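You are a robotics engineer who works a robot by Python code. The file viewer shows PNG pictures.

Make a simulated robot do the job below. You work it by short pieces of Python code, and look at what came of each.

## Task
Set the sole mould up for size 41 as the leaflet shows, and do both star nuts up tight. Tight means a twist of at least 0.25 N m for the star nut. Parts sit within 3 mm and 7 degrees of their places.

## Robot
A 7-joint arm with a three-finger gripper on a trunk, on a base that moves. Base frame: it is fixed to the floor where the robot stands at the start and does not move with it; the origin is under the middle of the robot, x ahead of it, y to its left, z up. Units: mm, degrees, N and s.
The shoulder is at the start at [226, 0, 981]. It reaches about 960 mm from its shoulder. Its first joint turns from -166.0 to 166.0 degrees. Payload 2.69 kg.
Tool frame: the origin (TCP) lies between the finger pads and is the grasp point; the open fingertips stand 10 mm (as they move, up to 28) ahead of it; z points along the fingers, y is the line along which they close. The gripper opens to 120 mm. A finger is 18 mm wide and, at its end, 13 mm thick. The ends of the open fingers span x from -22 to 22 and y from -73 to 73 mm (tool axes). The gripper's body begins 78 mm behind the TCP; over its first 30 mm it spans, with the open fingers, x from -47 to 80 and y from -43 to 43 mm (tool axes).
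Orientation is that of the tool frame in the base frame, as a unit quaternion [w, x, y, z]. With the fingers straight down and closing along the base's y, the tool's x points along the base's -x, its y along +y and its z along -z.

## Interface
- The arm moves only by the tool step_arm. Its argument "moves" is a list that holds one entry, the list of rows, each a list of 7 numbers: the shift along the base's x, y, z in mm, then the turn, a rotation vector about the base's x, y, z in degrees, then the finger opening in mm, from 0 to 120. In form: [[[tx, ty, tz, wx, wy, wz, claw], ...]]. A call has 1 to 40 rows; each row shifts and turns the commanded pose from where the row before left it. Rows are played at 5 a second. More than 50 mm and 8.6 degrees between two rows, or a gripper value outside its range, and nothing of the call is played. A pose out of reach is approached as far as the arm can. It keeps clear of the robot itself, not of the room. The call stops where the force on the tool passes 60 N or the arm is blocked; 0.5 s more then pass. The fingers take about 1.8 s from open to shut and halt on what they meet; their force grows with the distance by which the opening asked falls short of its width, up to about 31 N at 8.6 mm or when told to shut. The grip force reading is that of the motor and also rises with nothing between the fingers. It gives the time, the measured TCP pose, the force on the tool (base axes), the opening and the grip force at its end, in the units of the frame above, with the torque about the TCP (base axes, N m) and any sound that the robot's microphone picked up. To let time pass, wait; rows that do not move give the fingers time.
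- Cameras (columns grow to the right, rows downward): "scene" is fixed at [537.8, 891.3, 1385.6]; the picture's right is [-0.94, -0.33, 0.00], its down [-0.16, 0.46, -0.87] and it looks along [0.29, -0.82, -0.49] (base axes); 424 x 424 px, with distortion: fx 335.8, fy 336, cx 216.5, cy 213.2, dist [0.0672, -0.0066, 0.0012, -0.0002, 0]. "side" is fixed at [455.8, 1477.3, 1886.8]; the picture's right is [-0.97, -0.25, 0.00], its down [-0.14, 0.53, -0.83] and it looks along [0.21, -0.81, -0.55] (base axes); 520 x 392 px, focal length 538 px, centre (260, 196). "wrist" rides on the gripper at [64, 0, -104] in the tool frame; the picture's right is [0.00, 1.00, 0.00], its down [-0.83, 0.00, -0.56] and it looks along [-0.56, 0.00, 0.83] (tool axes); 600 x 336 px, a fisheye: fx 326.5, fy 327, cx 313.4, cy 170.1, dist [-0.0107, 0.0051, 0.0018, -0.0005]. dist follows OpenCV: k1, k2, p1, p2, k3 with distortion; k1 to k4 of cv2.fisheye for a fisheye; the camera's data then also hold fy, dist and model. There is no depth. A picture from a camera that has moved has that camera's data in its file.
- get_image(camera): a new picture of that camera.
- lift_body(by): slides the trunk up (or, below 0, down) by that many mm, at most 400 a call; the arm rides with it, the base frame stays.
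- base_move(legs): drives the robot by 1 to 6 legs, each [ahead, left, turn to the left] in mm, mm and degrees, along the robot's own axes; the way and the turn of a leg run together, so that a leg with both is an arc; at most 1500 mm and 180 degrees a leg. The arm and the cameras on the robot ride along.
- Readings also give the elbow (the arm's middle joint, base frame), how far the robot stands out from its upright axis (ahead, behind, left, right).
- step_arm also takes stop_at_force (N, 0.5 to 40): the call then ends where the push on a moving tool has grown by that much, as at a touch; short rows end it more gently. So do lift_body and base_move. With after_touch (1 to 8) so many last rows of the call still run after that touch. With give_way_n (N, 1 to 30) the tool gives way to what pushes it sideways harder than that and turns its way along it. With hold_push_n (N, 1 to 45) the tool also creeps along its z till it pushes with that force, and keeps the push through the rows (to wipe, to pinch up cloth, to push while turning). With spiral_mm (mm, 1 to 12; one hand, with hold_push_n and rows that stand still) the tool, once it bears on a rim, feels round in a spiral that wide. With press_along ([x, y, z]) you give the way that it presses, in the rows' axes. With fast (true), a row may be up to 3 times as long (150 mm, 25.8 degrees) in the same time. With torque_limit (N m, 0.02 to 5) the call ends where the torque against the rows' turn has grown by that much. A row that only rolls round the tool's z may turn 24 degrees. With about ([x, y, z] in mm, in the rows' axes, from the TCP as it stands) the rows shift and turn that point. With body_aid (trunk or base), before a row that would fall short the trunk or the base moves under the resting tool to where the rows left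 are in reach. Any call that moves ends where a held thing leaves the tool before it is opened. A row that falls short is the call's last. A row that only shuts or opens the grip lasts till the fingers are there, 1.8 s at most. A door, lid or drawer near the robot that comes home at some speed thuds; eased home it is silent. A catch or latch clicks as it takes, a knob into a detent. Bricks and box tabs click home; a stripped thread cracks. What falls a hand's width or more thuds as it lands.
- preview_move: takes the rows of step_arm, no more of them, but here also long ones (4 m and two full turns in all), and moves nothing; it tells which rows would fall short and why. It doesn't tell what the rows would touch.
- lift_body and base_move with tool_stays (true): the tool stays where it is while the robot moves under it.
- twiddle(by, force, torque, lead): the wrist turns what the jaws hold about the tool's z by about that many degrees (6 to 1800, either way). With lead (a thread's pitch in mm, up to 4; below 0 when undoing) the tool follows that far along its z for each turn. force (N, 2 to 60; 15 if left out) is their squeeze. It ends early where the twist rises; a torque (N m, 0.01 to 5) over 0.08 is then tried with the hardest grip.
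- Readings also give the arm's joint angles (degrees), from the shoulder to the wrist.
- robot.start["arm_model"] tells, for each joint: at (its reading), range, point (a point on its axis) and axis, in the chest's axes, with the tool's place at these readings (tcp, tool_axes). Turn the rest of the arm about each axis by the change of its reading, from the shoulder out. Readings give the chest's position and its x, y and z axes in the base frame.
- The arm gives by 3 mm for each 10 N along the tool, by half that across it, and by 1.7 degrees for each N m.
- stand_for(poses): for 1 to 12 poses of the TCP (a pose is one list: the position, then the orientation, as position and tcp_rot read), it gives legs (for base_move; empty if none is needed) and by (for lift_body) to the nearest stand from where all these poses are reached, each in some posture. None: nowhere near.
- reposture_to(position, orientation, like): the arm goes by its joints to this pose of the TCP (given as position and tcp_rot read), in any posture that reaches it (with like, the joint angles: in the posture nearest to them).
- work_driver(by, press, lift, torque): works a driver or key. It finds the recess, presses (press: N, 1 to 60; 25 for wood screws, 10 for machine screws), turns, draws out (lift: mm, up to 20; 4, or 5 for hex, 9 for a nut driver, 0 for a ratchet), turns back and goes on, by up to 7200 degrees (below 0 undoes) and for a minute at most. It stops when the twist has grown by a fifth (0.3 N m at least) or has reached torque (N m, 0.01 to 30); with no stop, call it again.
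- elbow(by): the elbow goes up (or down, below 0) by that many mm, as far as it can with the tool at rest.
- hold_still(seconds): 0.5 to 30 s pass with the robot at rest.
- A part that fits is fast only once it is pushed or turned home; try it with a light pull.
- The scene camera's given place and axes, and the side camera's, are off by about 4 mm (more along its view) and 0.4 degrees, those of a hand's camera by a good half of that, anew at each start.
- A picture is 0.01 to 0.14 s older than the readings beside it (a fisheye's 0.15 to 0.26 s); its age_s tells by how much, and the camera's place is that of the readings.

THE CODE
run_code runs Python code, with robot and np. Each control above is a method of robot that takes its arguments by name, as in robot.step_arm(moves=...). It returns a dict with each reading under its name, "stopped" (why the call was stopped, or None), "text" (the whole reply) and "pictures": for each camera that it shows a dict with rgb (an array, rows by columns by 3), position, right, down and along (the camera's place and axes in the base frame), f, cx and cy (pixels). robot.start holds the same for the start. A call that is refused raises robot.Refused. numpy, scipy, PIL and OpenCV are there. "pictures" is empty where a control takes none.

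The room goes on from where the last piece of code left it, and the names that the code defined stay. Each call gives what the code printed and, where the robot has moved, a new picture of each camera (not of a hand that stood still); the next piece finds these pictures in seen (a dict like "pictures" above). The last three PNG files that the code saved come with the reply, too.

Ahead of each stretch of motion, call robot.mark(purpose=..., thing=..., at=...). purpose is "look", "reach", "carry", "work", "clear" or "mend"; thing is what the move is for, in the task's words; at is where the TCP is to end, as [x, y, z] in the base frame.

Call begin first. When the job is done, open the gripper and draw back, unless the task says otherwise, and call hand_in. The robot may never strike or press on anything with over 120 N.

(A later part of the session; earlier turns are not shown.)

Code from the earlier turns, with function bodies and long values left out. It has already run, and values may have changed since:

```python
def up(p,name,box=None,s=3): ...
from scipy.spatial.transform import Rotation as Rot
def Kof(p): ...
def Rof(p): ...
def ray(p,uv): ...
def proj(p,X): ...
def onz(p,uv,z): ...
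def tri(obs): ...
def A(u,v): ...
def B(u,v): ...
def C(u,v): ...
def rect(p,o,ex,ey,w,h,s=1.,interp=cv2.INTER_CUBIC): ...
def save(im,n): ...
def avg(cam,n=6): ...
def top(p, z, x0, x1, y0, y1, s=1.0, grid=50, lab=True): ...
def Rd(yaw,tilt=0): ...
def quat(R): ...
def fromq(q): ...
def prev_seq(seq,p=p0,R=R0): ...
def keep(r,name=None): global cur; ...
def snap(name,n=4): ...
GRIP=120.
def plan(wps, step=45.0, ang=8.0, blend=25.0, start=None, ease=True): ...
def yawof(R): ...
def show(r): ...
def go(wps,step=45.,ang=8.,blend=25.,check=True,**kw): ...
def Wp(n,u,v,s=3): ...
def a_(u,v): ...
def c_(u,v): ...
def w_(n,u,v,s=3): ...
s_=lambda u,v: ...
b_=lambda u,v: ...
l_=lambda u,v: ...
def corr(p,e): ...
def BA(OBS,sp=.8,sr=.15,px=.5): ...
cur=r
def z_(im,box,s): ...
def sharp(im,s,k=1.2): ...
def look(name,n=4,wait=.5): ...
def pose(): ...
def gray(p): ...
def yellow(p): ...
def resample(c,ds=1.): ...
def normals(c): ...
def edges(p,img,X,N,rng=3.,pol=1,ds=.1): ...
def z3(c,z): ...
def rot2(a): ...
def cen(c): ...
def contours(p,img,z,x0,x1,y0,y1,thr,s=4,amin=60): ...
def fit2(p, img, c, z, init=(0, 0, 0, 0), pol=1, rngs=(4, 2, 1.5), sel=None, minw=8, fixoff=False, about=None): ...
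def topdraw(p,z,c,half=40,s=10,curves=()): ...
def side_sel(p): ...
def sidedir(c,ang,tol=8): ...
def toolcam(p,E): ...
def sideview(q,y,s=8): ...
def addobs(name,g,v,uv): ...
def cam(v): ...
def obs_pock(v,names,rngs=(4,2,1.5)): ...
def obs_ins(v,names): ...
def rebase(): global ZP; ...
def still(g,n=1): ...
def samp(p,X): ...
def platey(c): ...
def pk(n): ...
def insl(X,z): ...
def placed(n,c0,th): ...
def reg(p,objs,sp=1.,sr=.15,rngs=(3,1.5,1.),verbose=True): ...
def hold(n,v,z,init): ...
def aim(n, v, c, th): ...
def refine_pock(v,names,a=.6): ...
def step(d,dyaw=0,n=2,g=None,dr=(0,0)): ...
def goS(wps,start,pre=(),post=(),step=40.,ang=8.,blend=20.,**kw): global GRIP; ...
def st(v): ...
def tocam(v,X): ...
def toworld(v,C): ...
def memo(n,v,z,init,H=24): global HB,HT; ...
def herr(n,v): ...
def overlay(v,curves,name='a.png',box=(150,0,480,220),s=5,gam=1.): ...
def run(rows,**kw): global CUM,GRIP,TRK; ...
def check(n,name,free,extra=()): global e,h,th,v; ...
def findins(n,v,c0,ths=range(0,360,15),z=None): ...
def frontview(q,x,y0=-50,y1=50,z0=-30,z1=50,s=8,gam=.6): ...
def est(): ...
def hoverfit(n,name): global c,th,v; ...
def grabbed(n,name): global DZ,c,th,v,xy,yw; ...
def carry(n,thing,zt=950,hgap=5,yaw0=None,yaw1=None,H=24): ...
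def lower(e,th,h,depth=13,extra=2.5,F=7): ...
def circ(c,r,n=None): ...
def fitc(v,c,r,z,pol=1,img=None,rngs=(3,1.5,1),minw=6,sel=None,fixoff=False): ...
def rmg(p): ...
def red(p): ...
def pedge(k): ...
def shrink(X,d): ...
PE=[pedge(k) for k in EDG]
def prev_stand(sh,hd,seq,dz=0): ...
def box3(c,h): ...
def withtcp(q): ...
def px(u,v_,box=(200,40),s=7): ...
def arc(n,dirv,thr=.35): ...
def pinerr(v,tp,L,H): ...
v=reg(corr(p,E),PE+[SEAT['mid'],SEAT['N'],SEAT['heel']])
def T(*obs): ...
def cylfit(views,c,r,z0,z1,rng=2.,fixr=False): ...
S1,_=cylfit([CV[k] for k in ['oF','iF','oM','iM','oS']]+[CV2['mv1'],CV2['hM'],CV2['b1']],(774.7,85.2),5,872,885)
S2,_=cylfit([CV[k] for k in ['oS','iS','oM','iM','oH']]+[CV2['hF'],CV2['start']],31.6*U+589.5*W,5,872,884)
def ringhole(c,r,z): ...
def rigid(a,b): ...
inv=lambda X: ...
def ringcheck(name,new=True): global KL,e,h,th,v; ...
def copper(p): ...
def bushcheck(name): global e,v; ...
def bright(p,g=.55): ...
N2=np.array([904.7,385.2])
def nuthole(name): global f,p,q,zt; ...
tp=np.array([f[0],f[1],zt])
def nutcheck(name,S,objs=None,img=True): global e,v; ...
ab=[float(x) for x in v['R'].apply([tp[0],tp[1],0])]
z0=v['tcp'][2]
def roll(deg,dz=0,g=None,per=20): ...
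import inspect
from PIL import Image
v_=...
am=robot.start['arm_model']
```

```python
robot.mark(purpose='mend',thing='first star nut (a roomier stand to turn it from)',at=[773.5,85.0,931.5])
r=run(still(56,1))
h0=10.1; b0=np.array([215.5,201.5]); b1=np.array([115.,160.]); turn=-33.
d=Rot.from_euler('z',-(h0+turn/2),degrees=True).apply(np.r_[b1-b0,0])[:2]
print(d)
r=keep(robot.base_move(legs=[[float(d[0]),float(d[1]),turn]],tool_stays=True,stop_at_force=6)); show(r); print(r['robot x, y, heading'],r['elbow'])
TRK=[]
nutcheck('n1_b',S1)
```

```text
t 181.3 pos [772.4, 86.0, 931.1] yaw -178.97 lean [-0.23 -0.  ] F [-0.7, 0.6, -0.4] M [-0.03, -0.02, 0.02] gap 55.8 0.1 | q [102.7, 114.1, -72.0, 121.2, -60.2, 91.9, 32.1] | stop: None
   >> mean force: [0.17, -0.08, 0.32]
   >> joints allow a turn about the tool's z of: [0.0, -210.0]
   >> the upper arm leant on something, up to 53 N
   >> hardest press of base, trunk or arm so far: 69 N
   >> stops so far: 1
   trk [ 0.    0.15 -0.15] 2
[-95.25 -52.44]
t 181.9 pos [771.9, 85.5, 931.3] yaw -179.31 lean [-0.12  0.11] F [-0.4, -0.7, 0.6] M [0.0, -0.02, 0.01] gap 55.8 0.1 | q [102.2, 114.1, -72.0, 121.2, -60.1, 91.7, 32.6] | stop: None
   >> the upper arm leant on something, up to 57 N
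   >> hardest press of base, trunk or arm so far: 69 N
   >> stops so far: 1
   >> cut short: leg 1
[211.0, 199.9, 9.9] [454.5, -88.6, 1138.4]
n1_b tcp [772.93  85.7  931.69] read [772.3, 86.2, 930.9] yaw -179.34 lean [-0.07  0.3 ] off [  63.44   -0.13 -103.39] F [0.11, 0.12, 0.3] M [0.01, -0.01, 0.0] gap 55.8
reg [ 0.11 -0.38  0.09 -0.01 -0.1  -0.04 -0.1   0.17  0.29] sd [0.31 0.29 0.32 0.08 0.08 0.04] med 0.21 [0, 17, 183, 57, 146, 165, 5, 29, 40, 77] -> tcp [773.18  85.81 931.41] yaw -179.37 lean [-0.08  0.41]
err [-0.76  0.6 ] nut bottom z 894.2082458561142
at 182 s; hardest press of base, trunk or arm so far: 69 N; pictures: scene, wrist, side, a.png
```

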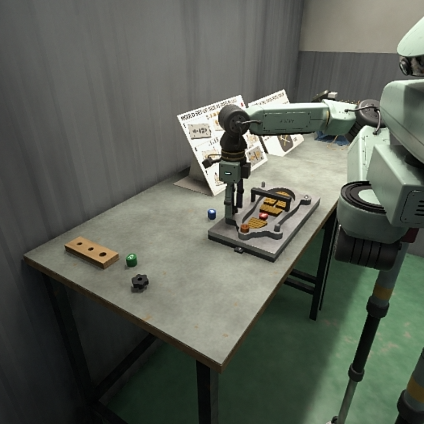

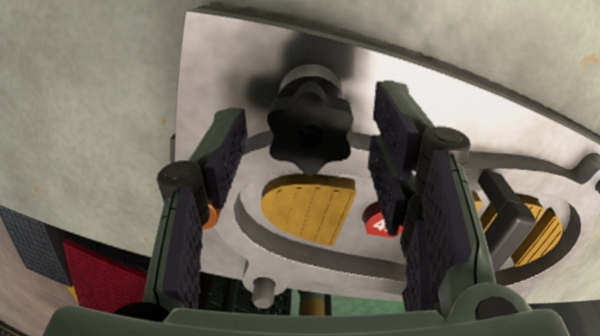

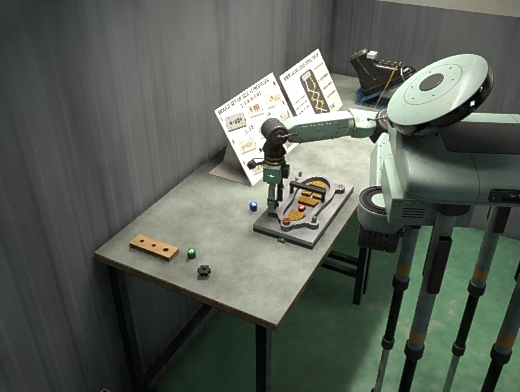

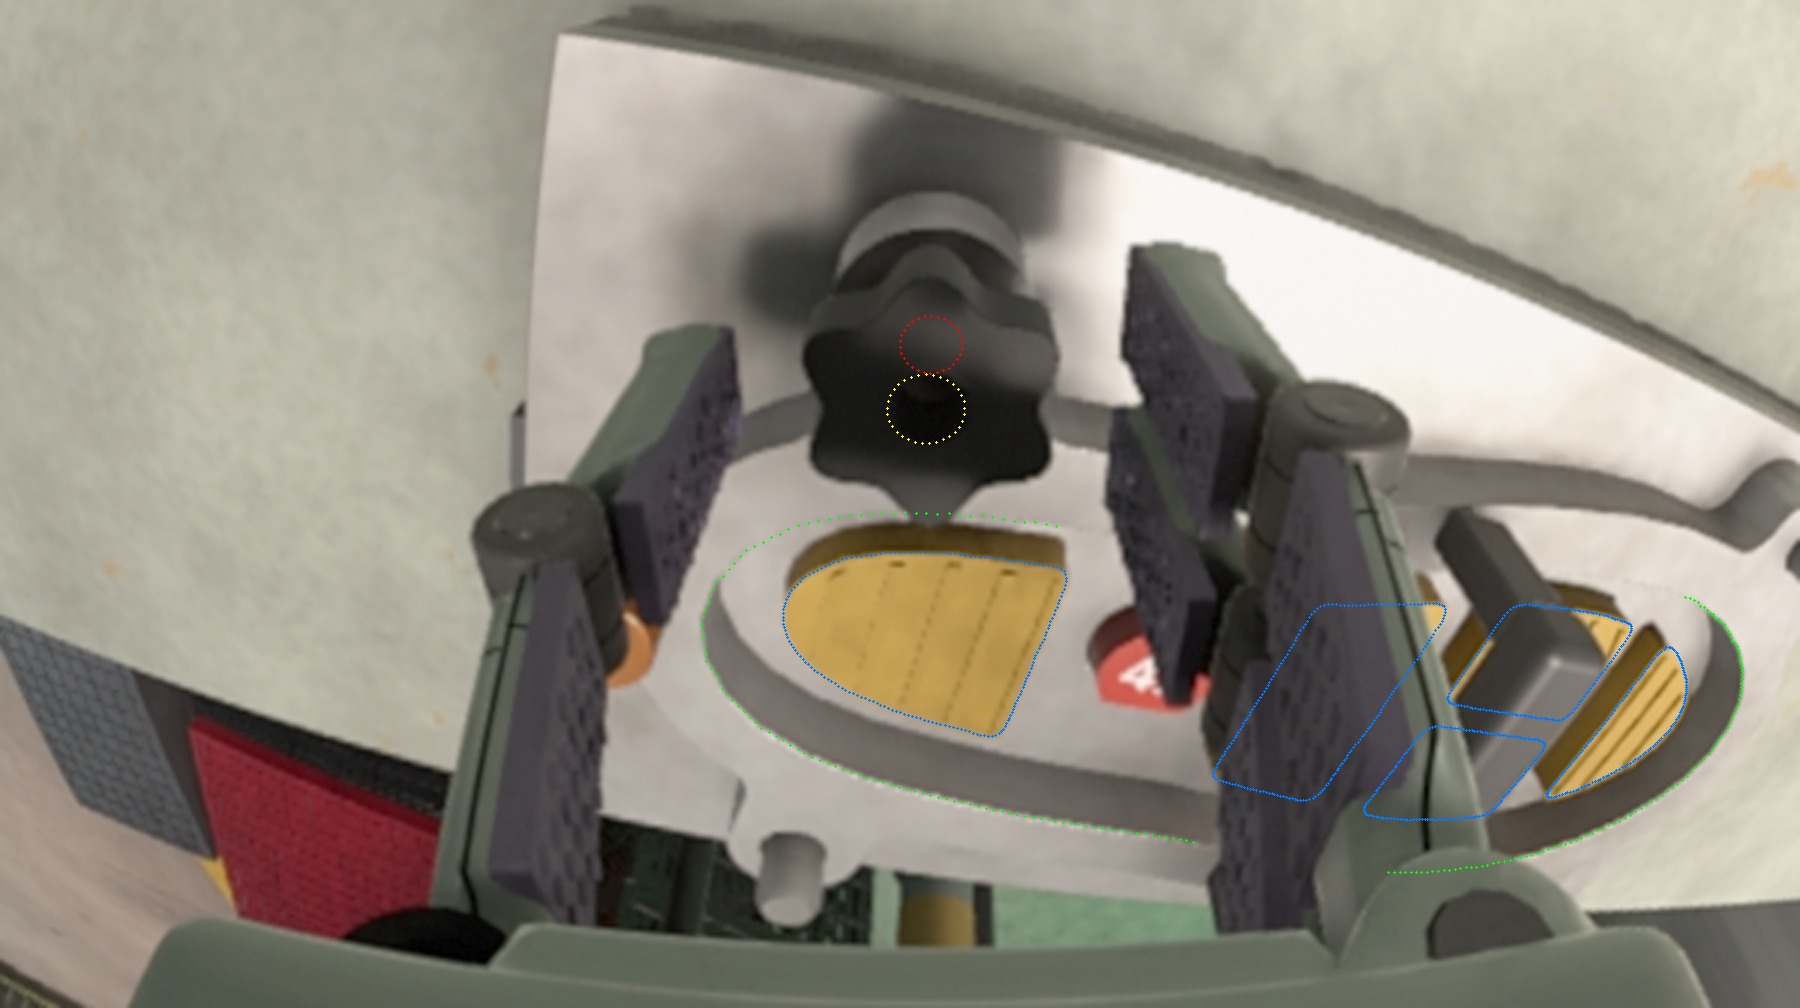

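```python
from scipy.optimize import least_squares
def fk(q):
    Rm=Rot.identity(); t=np.zeros(3); pts=[]
    for i in range(7):
        a=np.array(am['axis'][i]); P_=np.array(am['point'][i]); pts.append(Rm.apply(P_)+t)
        Ri=Rot.from_rotvec(a*np.radians(q[i]-am['at'][i])); t=Rm.apply(P_-Ri.apply(P_))+t; Rm=Rm*Ri
    return Rm.apply(am['tcp'])+t, Rm*Rot.from_matrix(np.array(am['tool_axes']).T), np.array(pts)
qc=np.array(cur['joint angles']); P0_,R0_,pts=fk(qc); print(P0_,pts.round())
for q2 in [120,114,110,106,102,98]:
    def res(x):
        q_=np.r_[x[0],q2,x[1:]]; a,b,_=fk(q_); return np.r_[a-P0_,(b*R0_.inv()).as_rotvec(degrees=True)*3]
    s_=least_squares(res,np.r_[qc[0],qc[2:]]); q_=np.r_[s_.x[0],q2,s_.x[1:]]; print(q_.round(1),fk(q_)[2][3].round())
print(robot.preview_move(moves=[roll(180,0,46,22)])['text'])
print(cur['text'])
```

```text
[ 406.03 -209.39  -50.24] [[ 100.    0.  100.]
 [ 100.    0.    0.]
 [  79.  -96.   44.]
 [  64. -324.  157.]
 [ 181. -307.  178.]
 [ 406. -210.  185.]
 [ 406. -210.  115.]]
[104.3 120.  -74.6 121.2 -56.6  86.4  29.4] [  57. -306.  188.]
[102.3 114.  -72.  121.2 -60.2  91.7  32.7] [  64. -324.  156.]
[100.8 110.  -70.1 121.2 -62.4  95.4  34.7] [  70. -335.  134.]
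[ 99.2 106.  -68.2 121.2 -64.6  99.2  36.6] [  78. -343.  112.]
[ 97.4 102.  -66.2 121.2 -66.7 103.2  38.4] [  87. -350.   89.]
[ 95.6  98.  -64.  121.2 -68.7 107.3  40.2] [  97. -356.   65.]
every row is in reach
t: 182.4
position: [772.3, 86.2, 930.9]
tcp_rot: [-0.002, 1.0, 0.006, -0.001]
contact_force: [0.0, -0.2, 0.0]
mean force: [0.11, 0.12, 0.3]
wrist_torque: [0.01, -0.01, 0.0]
finger_gap: 55.8
finger_force: 0.0
joint angles: [102.3, 114.1, -72.0, 121.2, -60.1, 91.6, 32.6]
elbow: [454.9, -84.4, 1134.8]
the upper arm leant on something, up to 52 N
trunk travel left (down, up): [-558.0, 55.0]
robot x, y, heading: [211.1, 200.0, 10.0]
stands out: [620.0, 306.0, 306.0, 400.0]
chest position: [337.8, 220.8, 981.8]
chest axes: [[0.9849, 0.1729, 0.0], [-0.1729, 0.9849, 0.0], [0.0, 0.0, 1.0]]
hardest press of base, trunk or arm so far: 69 N
stops so far: 1
at 182 s; hardest press of base, trunk or arm so far: 69 N; pictures: scene, wrist, side
```

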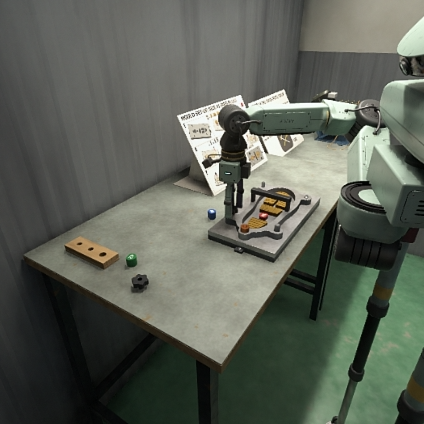

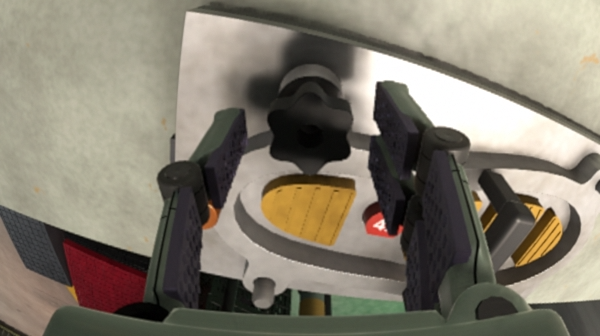

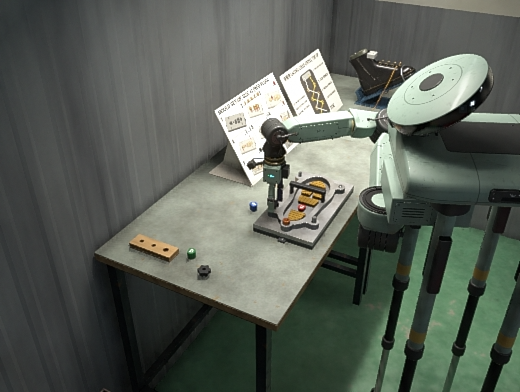

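```python
robot.mark(purpose='mend',thing='first star nut (take the upper arm off the body)',at=[773.0,85.5,931.2])
r=keep(robot.elbow(by=-50)); show(r); print(r['elbow'])
r=keep(robot.hold_still(seconds=.5)); show(r)
```

```text
t 183.2 pos [772.3, 85.6, 931.1] yaw -179.31 lean [-0.    0.23] F [0.8, -0.6, 0.6] M [0.02, 0.0, 0.01] gap 55.8 0.0 | q [98.9, 105.2, -67.7, 121.2, -65.0, 100.1, 37.0] | stop: None
   >> the upper arm leant on something, up to 28 N
   >> hardest press of base, trunk or arm so far: 69 N
   >> stops so far: 1
[474.3, -103.9, 1089.3]
t 183.7 pos [772.2, 85.8, 931.2] yaw -179.31 lean [-0.12  0.11] F [0.0, 0.6, 0.7] M [0.02, 0.0, 0.0] gap 55.8 0.0 | q [98.8, 105.3, -67.8, 121.2, -65.0, 100.1, 37.0] | stop: None
   >> mean force: [0.23, 0.25, -0.13]
   >> hardest press of base, trunk or arm so far: 69 N
   >> stops so far: 1
at 184 s; hardest press of base, trunk or arm so far: 69 N; pictures: scene, wrist, side
```

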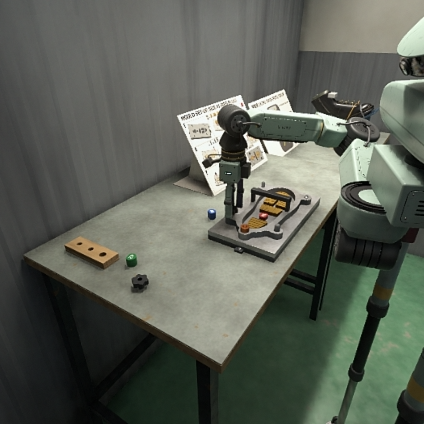

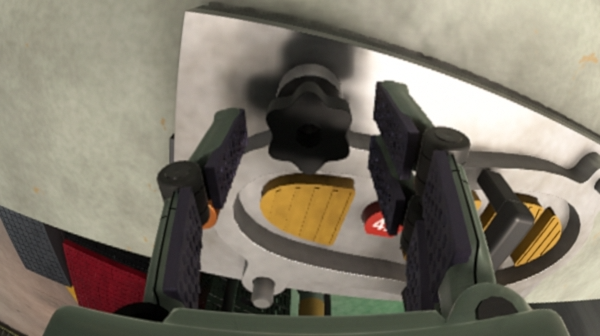

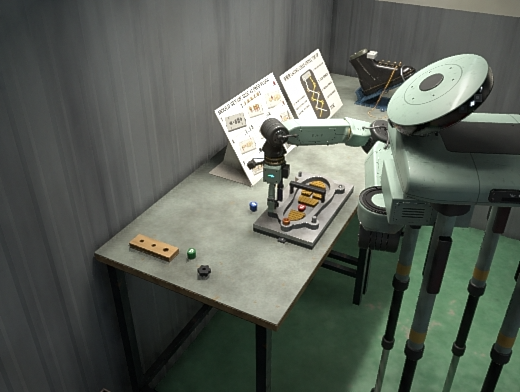

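```python
robot.mark(purpose='mend',thing='first star nut (a roomier stand to turn it from)',at=[773.0,85.5,931.2])
bx,by_,h0=cur['robot x, y, heading']; b0=np.array([bx,by_]); turn=-33.
d=Rot.from_euler('z',-(h0+turn/2),degrees=True).apply(np.r_[b1-b0,0])[:2]
r=keep(robot.base_move(legs=[[float(d[0]),float(d[1]),turn]],tool_stays=True,stop_at_force=6)); show(r); print(r['robot x, y, heading'],r['elbow'])
TRK=[]
nutcheck('n1_c',S1)
```

```text
t 189.2 pos [774.2, 88.2, 931.8] yaw -179.66 lean [-0.    0.11] F [0.4, -0.1, 0.1] M [-0.03, 0.01, -0.02] gap 55.8 0.1 | q [34.5, 116.2, -80.4, 107.2, -62.1, 90.6, 51.6] | stop: None
   >> hardest press of base, trunk or arm so far: 69 N
   >> stops so far: 1
[118.6, 160.0, -22.7] [527.4, -177.7, 1144.8]
n1_c tcp [774.63  88.43 931.48] read [774.2, 88.2, 931.7] yaw -179.56 lean [-0.06  0.2 ] off [  63.45   -0.13 -103.39] F [0.19, -0.26, 0.04] M [0.01, -0.05, -0.01] gap 55.8
reg [ 0.63  0.63  0.38  0.03 -0.16 -0.11 -0.15  0.18  0.23] sd [0.31 0.3  0.32 0.08 0.08 0.04] med 0.2 [0, 20, 183, 60, 109, 165, 3, 32, 43, 73] -> tcp [773.96  88.14 931.5 ] yaw -179.55 lean [-0.04  0.39]
err [0.05 2.92] nut bottom z 894.2982744916463
at 190 s; hardest press of base, trunk or arm so far: 69 N; pictures: scene, wrist, side, a.png
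```

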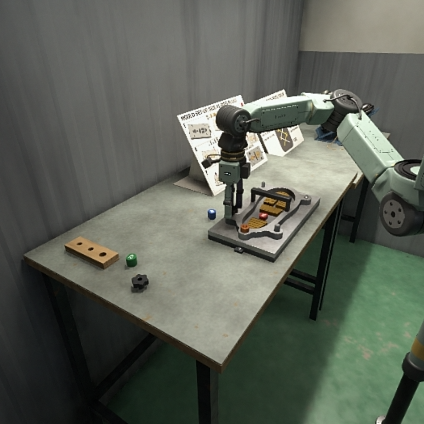

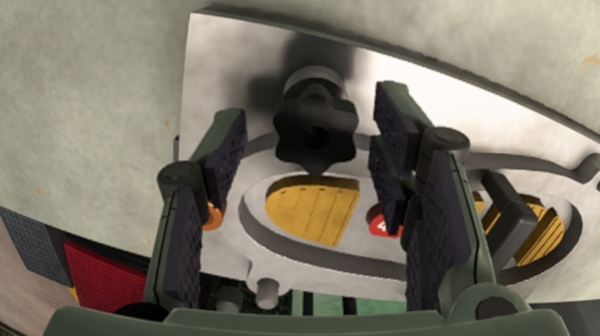

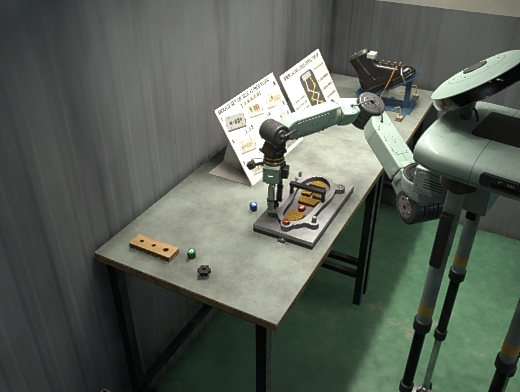

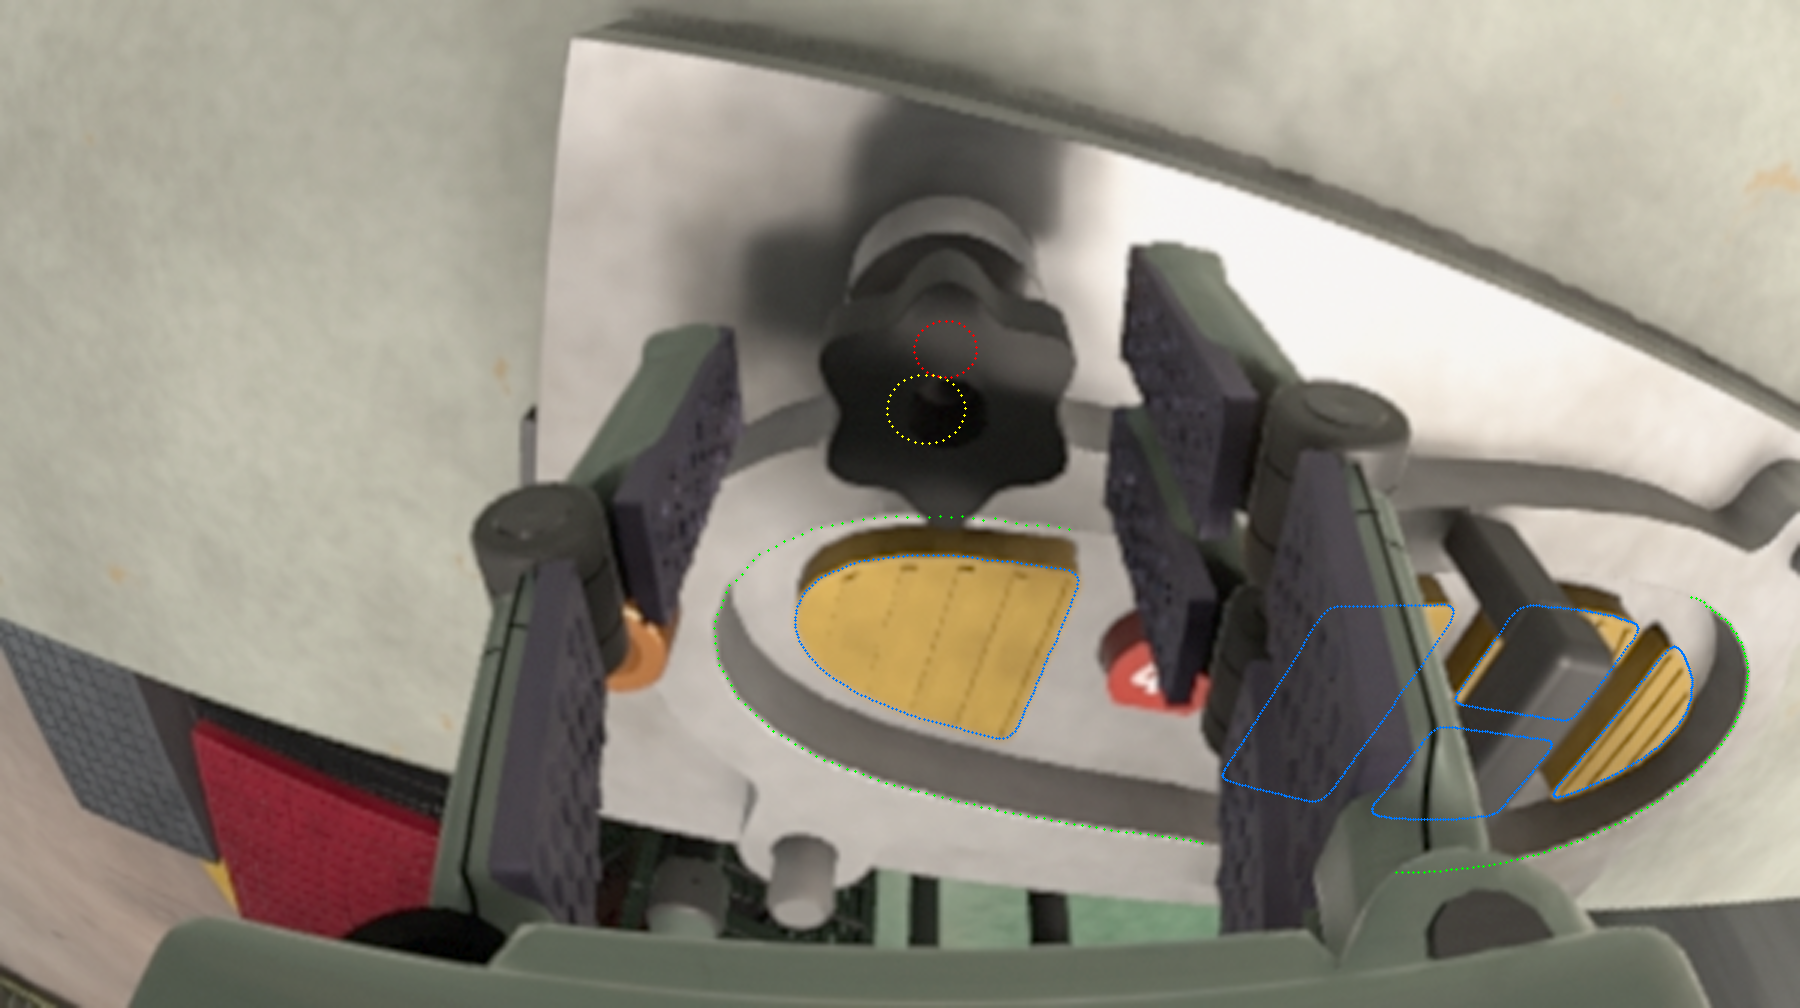

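```python
robot.mark(purpose='work',thing='first star nut',at=[774.7,85.0,926.2])
d=S1-v['tcp'][:2]; print(d)
rows=step([d[0],d[1],0],8,1,50)+roll(172.4,0,47,22)
t=robot.preview_move(moves=[rows])['text']; print(t)
if 'every row' in t:
    r=run(rows)
    nutcheck('n1_d',S1)
```

```text
[ 0.72 -3.11]
every row is in reach
t 192.1 pos [773.7, 85.5, 931.7] yaw 0.69 lean [ 0.12 -0.11] F [0.1, -0.4, -0.3] M [-0.01, 0.0, -0.03] gap 47.1 0.0 | q [31.5, 103.9, -72.2, 107.1, -71.1, 102.4, -123.9] | stop: None
   >> joints allow a turn about the tool's z of: [300.0, -50.0]
   >> hardest press of base, trunk or arm so far: 69 N
   >> stops so far: 1
   trk [0. 0. 0.] 1
n1_d tcp [773.97  84.58 931.92] read [774.0, 85.5, 931.4] yaw 0.87 lean [ 0.01 -0.07] off [  63.45   -0.15 -103.4 ] F [0.28, -0.13, -0.36] M [0.0, 0.04, -0.03] gap 47.1
reg [-0.26 -0.13  0.79 -0.05  0.02 -0.04  0.18 -0.07 -0.02] sd [0.43 0.4  0.36 0.13 0.1  0.06] med 0.28 [0, 0, 23, 24, 0, 39, 0, 28, 0, 88] -> tcp [774.4   84.37 931.25] yaw 0.91 lean [ 0.06 -0.08]
err [-1.03 -0.28] nut bottom z 894.046938594047
at 193 s; hardest press of base, trunk or arm so far: 69 N; pictures: scene, wrist, side, a.png
```

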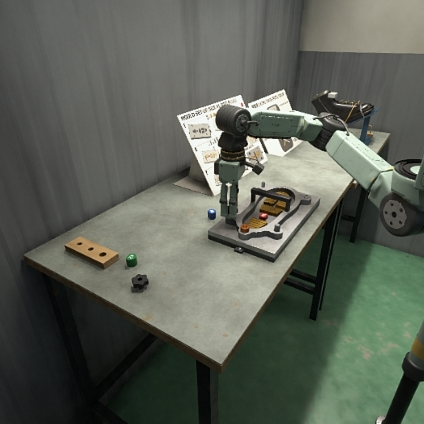

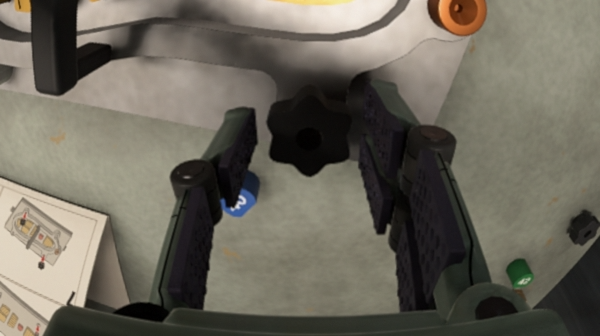

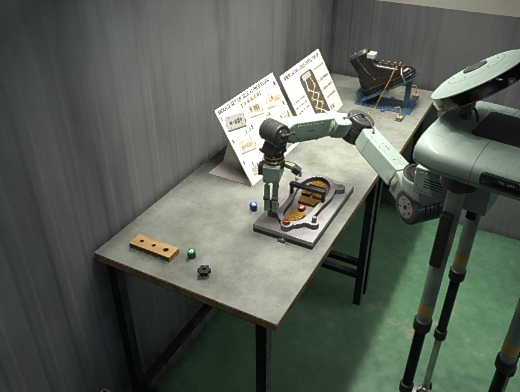

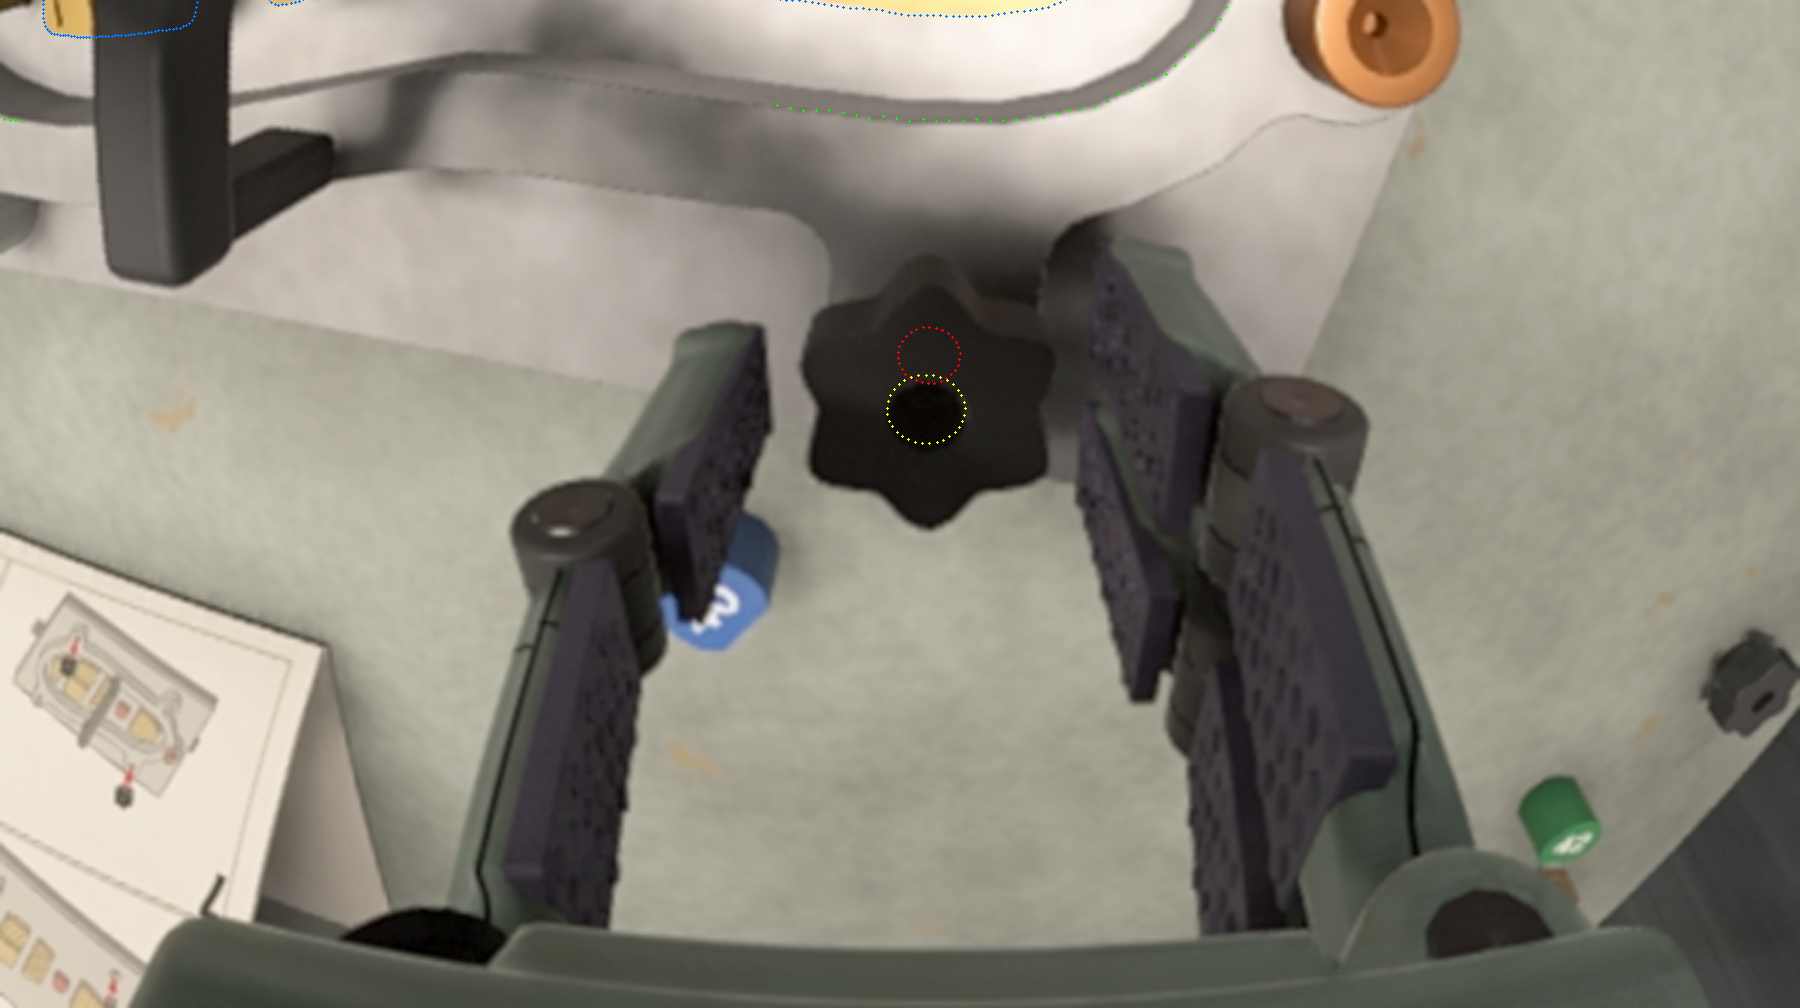

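```python
def stroke(deg=240,per=20,tl=.3,pitch=1.5):
    rows=roll(-deg,-pitch*deg/360,22,per)
    t=robot.preview_move(moves=[rows])['text']
    if 'every row' not in t: print('NOT MOVED',t); return None
    if GRIP>30: run(still(22,1))
    return run(rows,torque_limit=tl)
def back(deg=240,d=(0,0,0)):
    n=int(np.ceil(deg/24)); rows=still(46,1)+step(d,deg,n,46)
    t=robot.preview_move(moves=[rows])['text']
    if 'every row' not in t: print('NOT MOVED',t); return None
    return run(rows)
r=stroke()
nutcheck('n1_e',S1)
```

```text
t 193.3 pos [774.0, 85.9, 931.5] yaw 0.80 lean [0. 0.] F [-0.3, 0.7, 0.2] M [0.0, 0.02, 0.0] gap 32.9 27.3 | q [31.5, 103.8, -72.2, 107.1, -71.1, 102.4, -124.0] | stop: None
   >> mean force: [0.2, 0.41, -0.7]
   >> joints allow a turn about the tool's z of: [300.0, -50.0]
   >> hardest press of base, trunk or arm so far: 69 N
   >> stops so far: 1
   trk [ 0.15  0.2  -0.1 ] 2
t 196.3 pos [774.7, 84.8, 930.9] yaw 120.82 lean [0.11 0.2 ] F [-0.4, 2.3, 3.1] M [-0.01, 0.05, 0.02] gap 32.9 30.8 | q [34.2, 113.4, -78.7, 107.1, -64.4, 93.1, 112.2] | stop: None
   >> joints allow a turn about the tool's z of: [60.0, -290.0]
   >> hardest press of base, trunk or arm so far: 69 N
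   >> stops so far: 1
   trk [ 0.57 -0.6   0.2 ] 3
n1_e tcp [773.73  84.72 930.73] read [774.7, 84.8, 930.9] yaw 120.62 lean [0.14 0.11] off [  63.44   -0.13 -103.39] F [-0.93, 3.28, 2.79] M [0.01, 0.02, 0.05] gap 32.9
reg [-0.96 -0.08  0.51 -0.07 -0.04 -0.14 -0.34  0.04 -0.06] sd [0.33 0.4  0.31 0.1  0.1  0.07] med 0.22 [9, 120, 80, 11, 0, 63, 0, 43, 11, 28] -> tcp [774.46  85.57 930.35] yaw 120.71 lean [0.2  0.22]
err [-0.07 -0.24] nut bottom z 893.1418272057451
at 197 s; hardest press of base, trunk or arm so far: 69 N; pictures: scene, wrist, side, a.png
```

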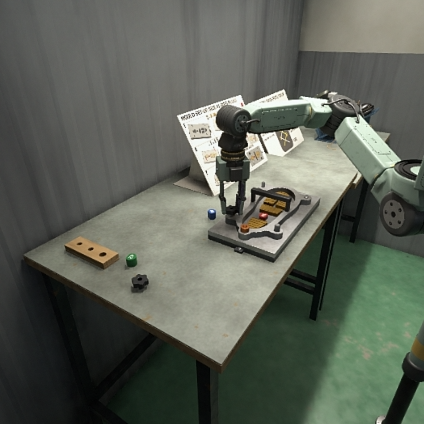

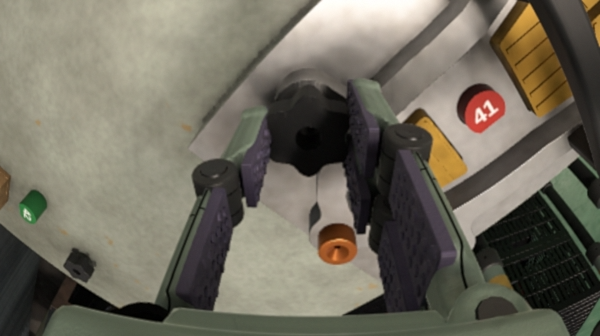

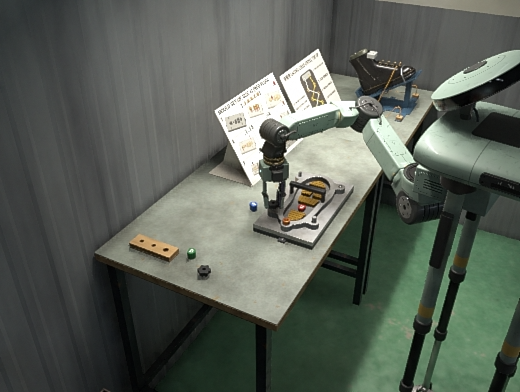

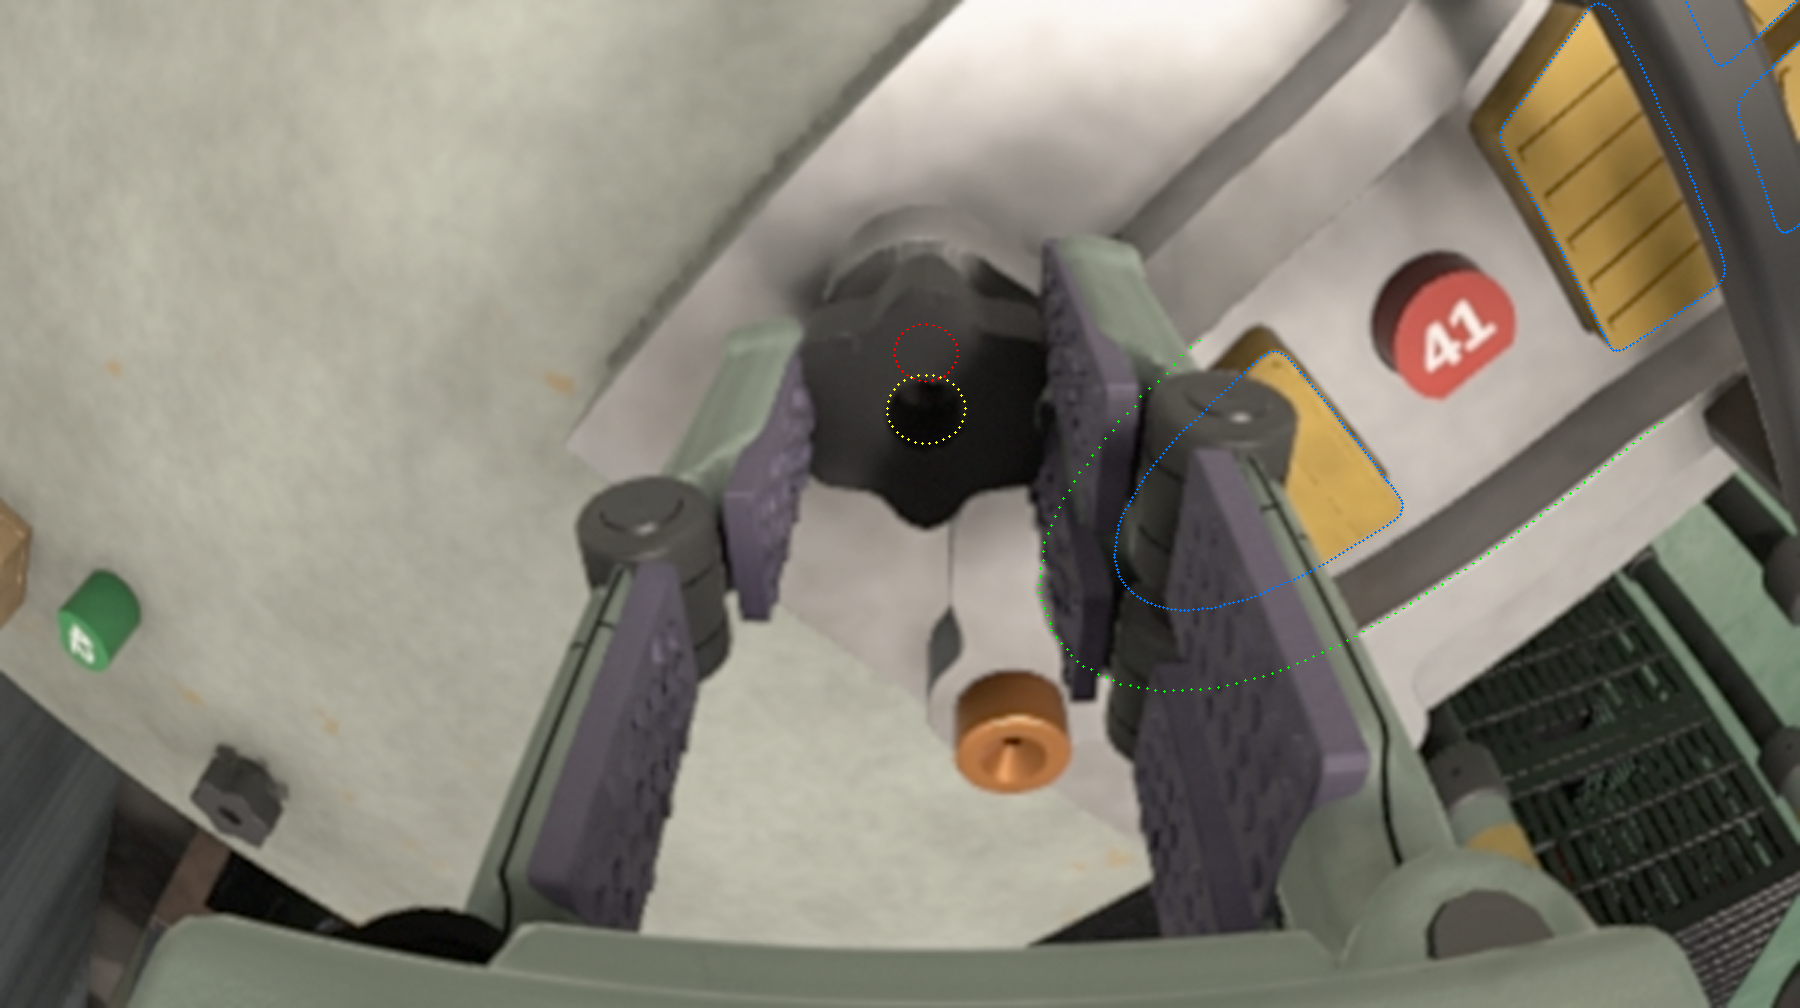

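```python
r=back(); r=stroke()
nutcheck('n1_f',S1)
```

```text
t 200.1 pos [775.0, 84.8, 930.4] yaw 0.80 lean [0. 0.] F [-0.3, 0.6, 0.9] M [0.02, 0.03, 0.01] gap 45.9 0.1 | q [31.4, 103.7, -72.2, 107.1, -71.3, 102.5, -124.0] | stop: None
   >> joints allow a turn about the tool's z of: [300.0, -50.0]
   >> hardest press of base, trunk or arm so far: 69 N
   >> stops so far: 1
   trk [ 0.65 -0.45 -0.22] 4
t 201.0 pos [774.9, 85.1, 930.6] yaw 0.80 lean [0. 0.] F [0.5, 0.8, 0.0] M [-0.02, -0.03, 0.02] gap 33.2 30.8 | q [31.4, 103.7, -72.1, 107.1, -71.3, 102.5, -124.0] | stop: None
   >> mean force: [0.23, 0.39, 0.22]
   >> joints allow a turn about the tool's z of: [300.0, -50.0]
   >> hardest press of base, trunk or arm so far: 69 N
   >> stops so far: 1
   trk [ 0.44 -0.12 -0.02] 5
t 204.0 pos [774.3, 84.7, 928.1] yaw 120.77 lean [0.16 0.04] F [-0.7, 2.0, 4.0] M [0.0, 0.02, 0.04] gap 32.9 30.7 | q [34.3, 112.9, -78.6, 107.4, -64.8, 93.1, 112.5] | stop: None
   >> joints allow a turn about the tool's z of: [60.0, -290.0]
   >> hardest press of base, trunk or arm so far: 69 N
   >> stops so far: 1
   trk [-0.13 -0.43 -1.27] 6
n1_f tcp [774.77  84.44 929.45] read [774.3, 84.7, 928.1] yaw 120.53 lean [0.12 0.25] off [  63.45   -0.14 -103.42] F [-0.64, 3.64, 2.76] M [-0.03, 0.03, 0.06] gap 33.3
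reg [-0.21  0.25  0.98 -0.12 -0.02 -0.16 -0.32  0.06  0.01] sd [0.34 0.4  0.31 0.1  0.1  0.07] med 0.25 [7, 119, 79, 10, 0, 66, 0, 43, 10, 26] -> tcp [774.5   85.41 928.92] yaw 120.65 lean [0.15 0.4 ]
err [-0.06 -0.27] nut bottom z 891.7137396035276
at 204 s; hardest press of base, trunk or arm so far: 69 N; pictures: scene, wrist, side, a.png
```

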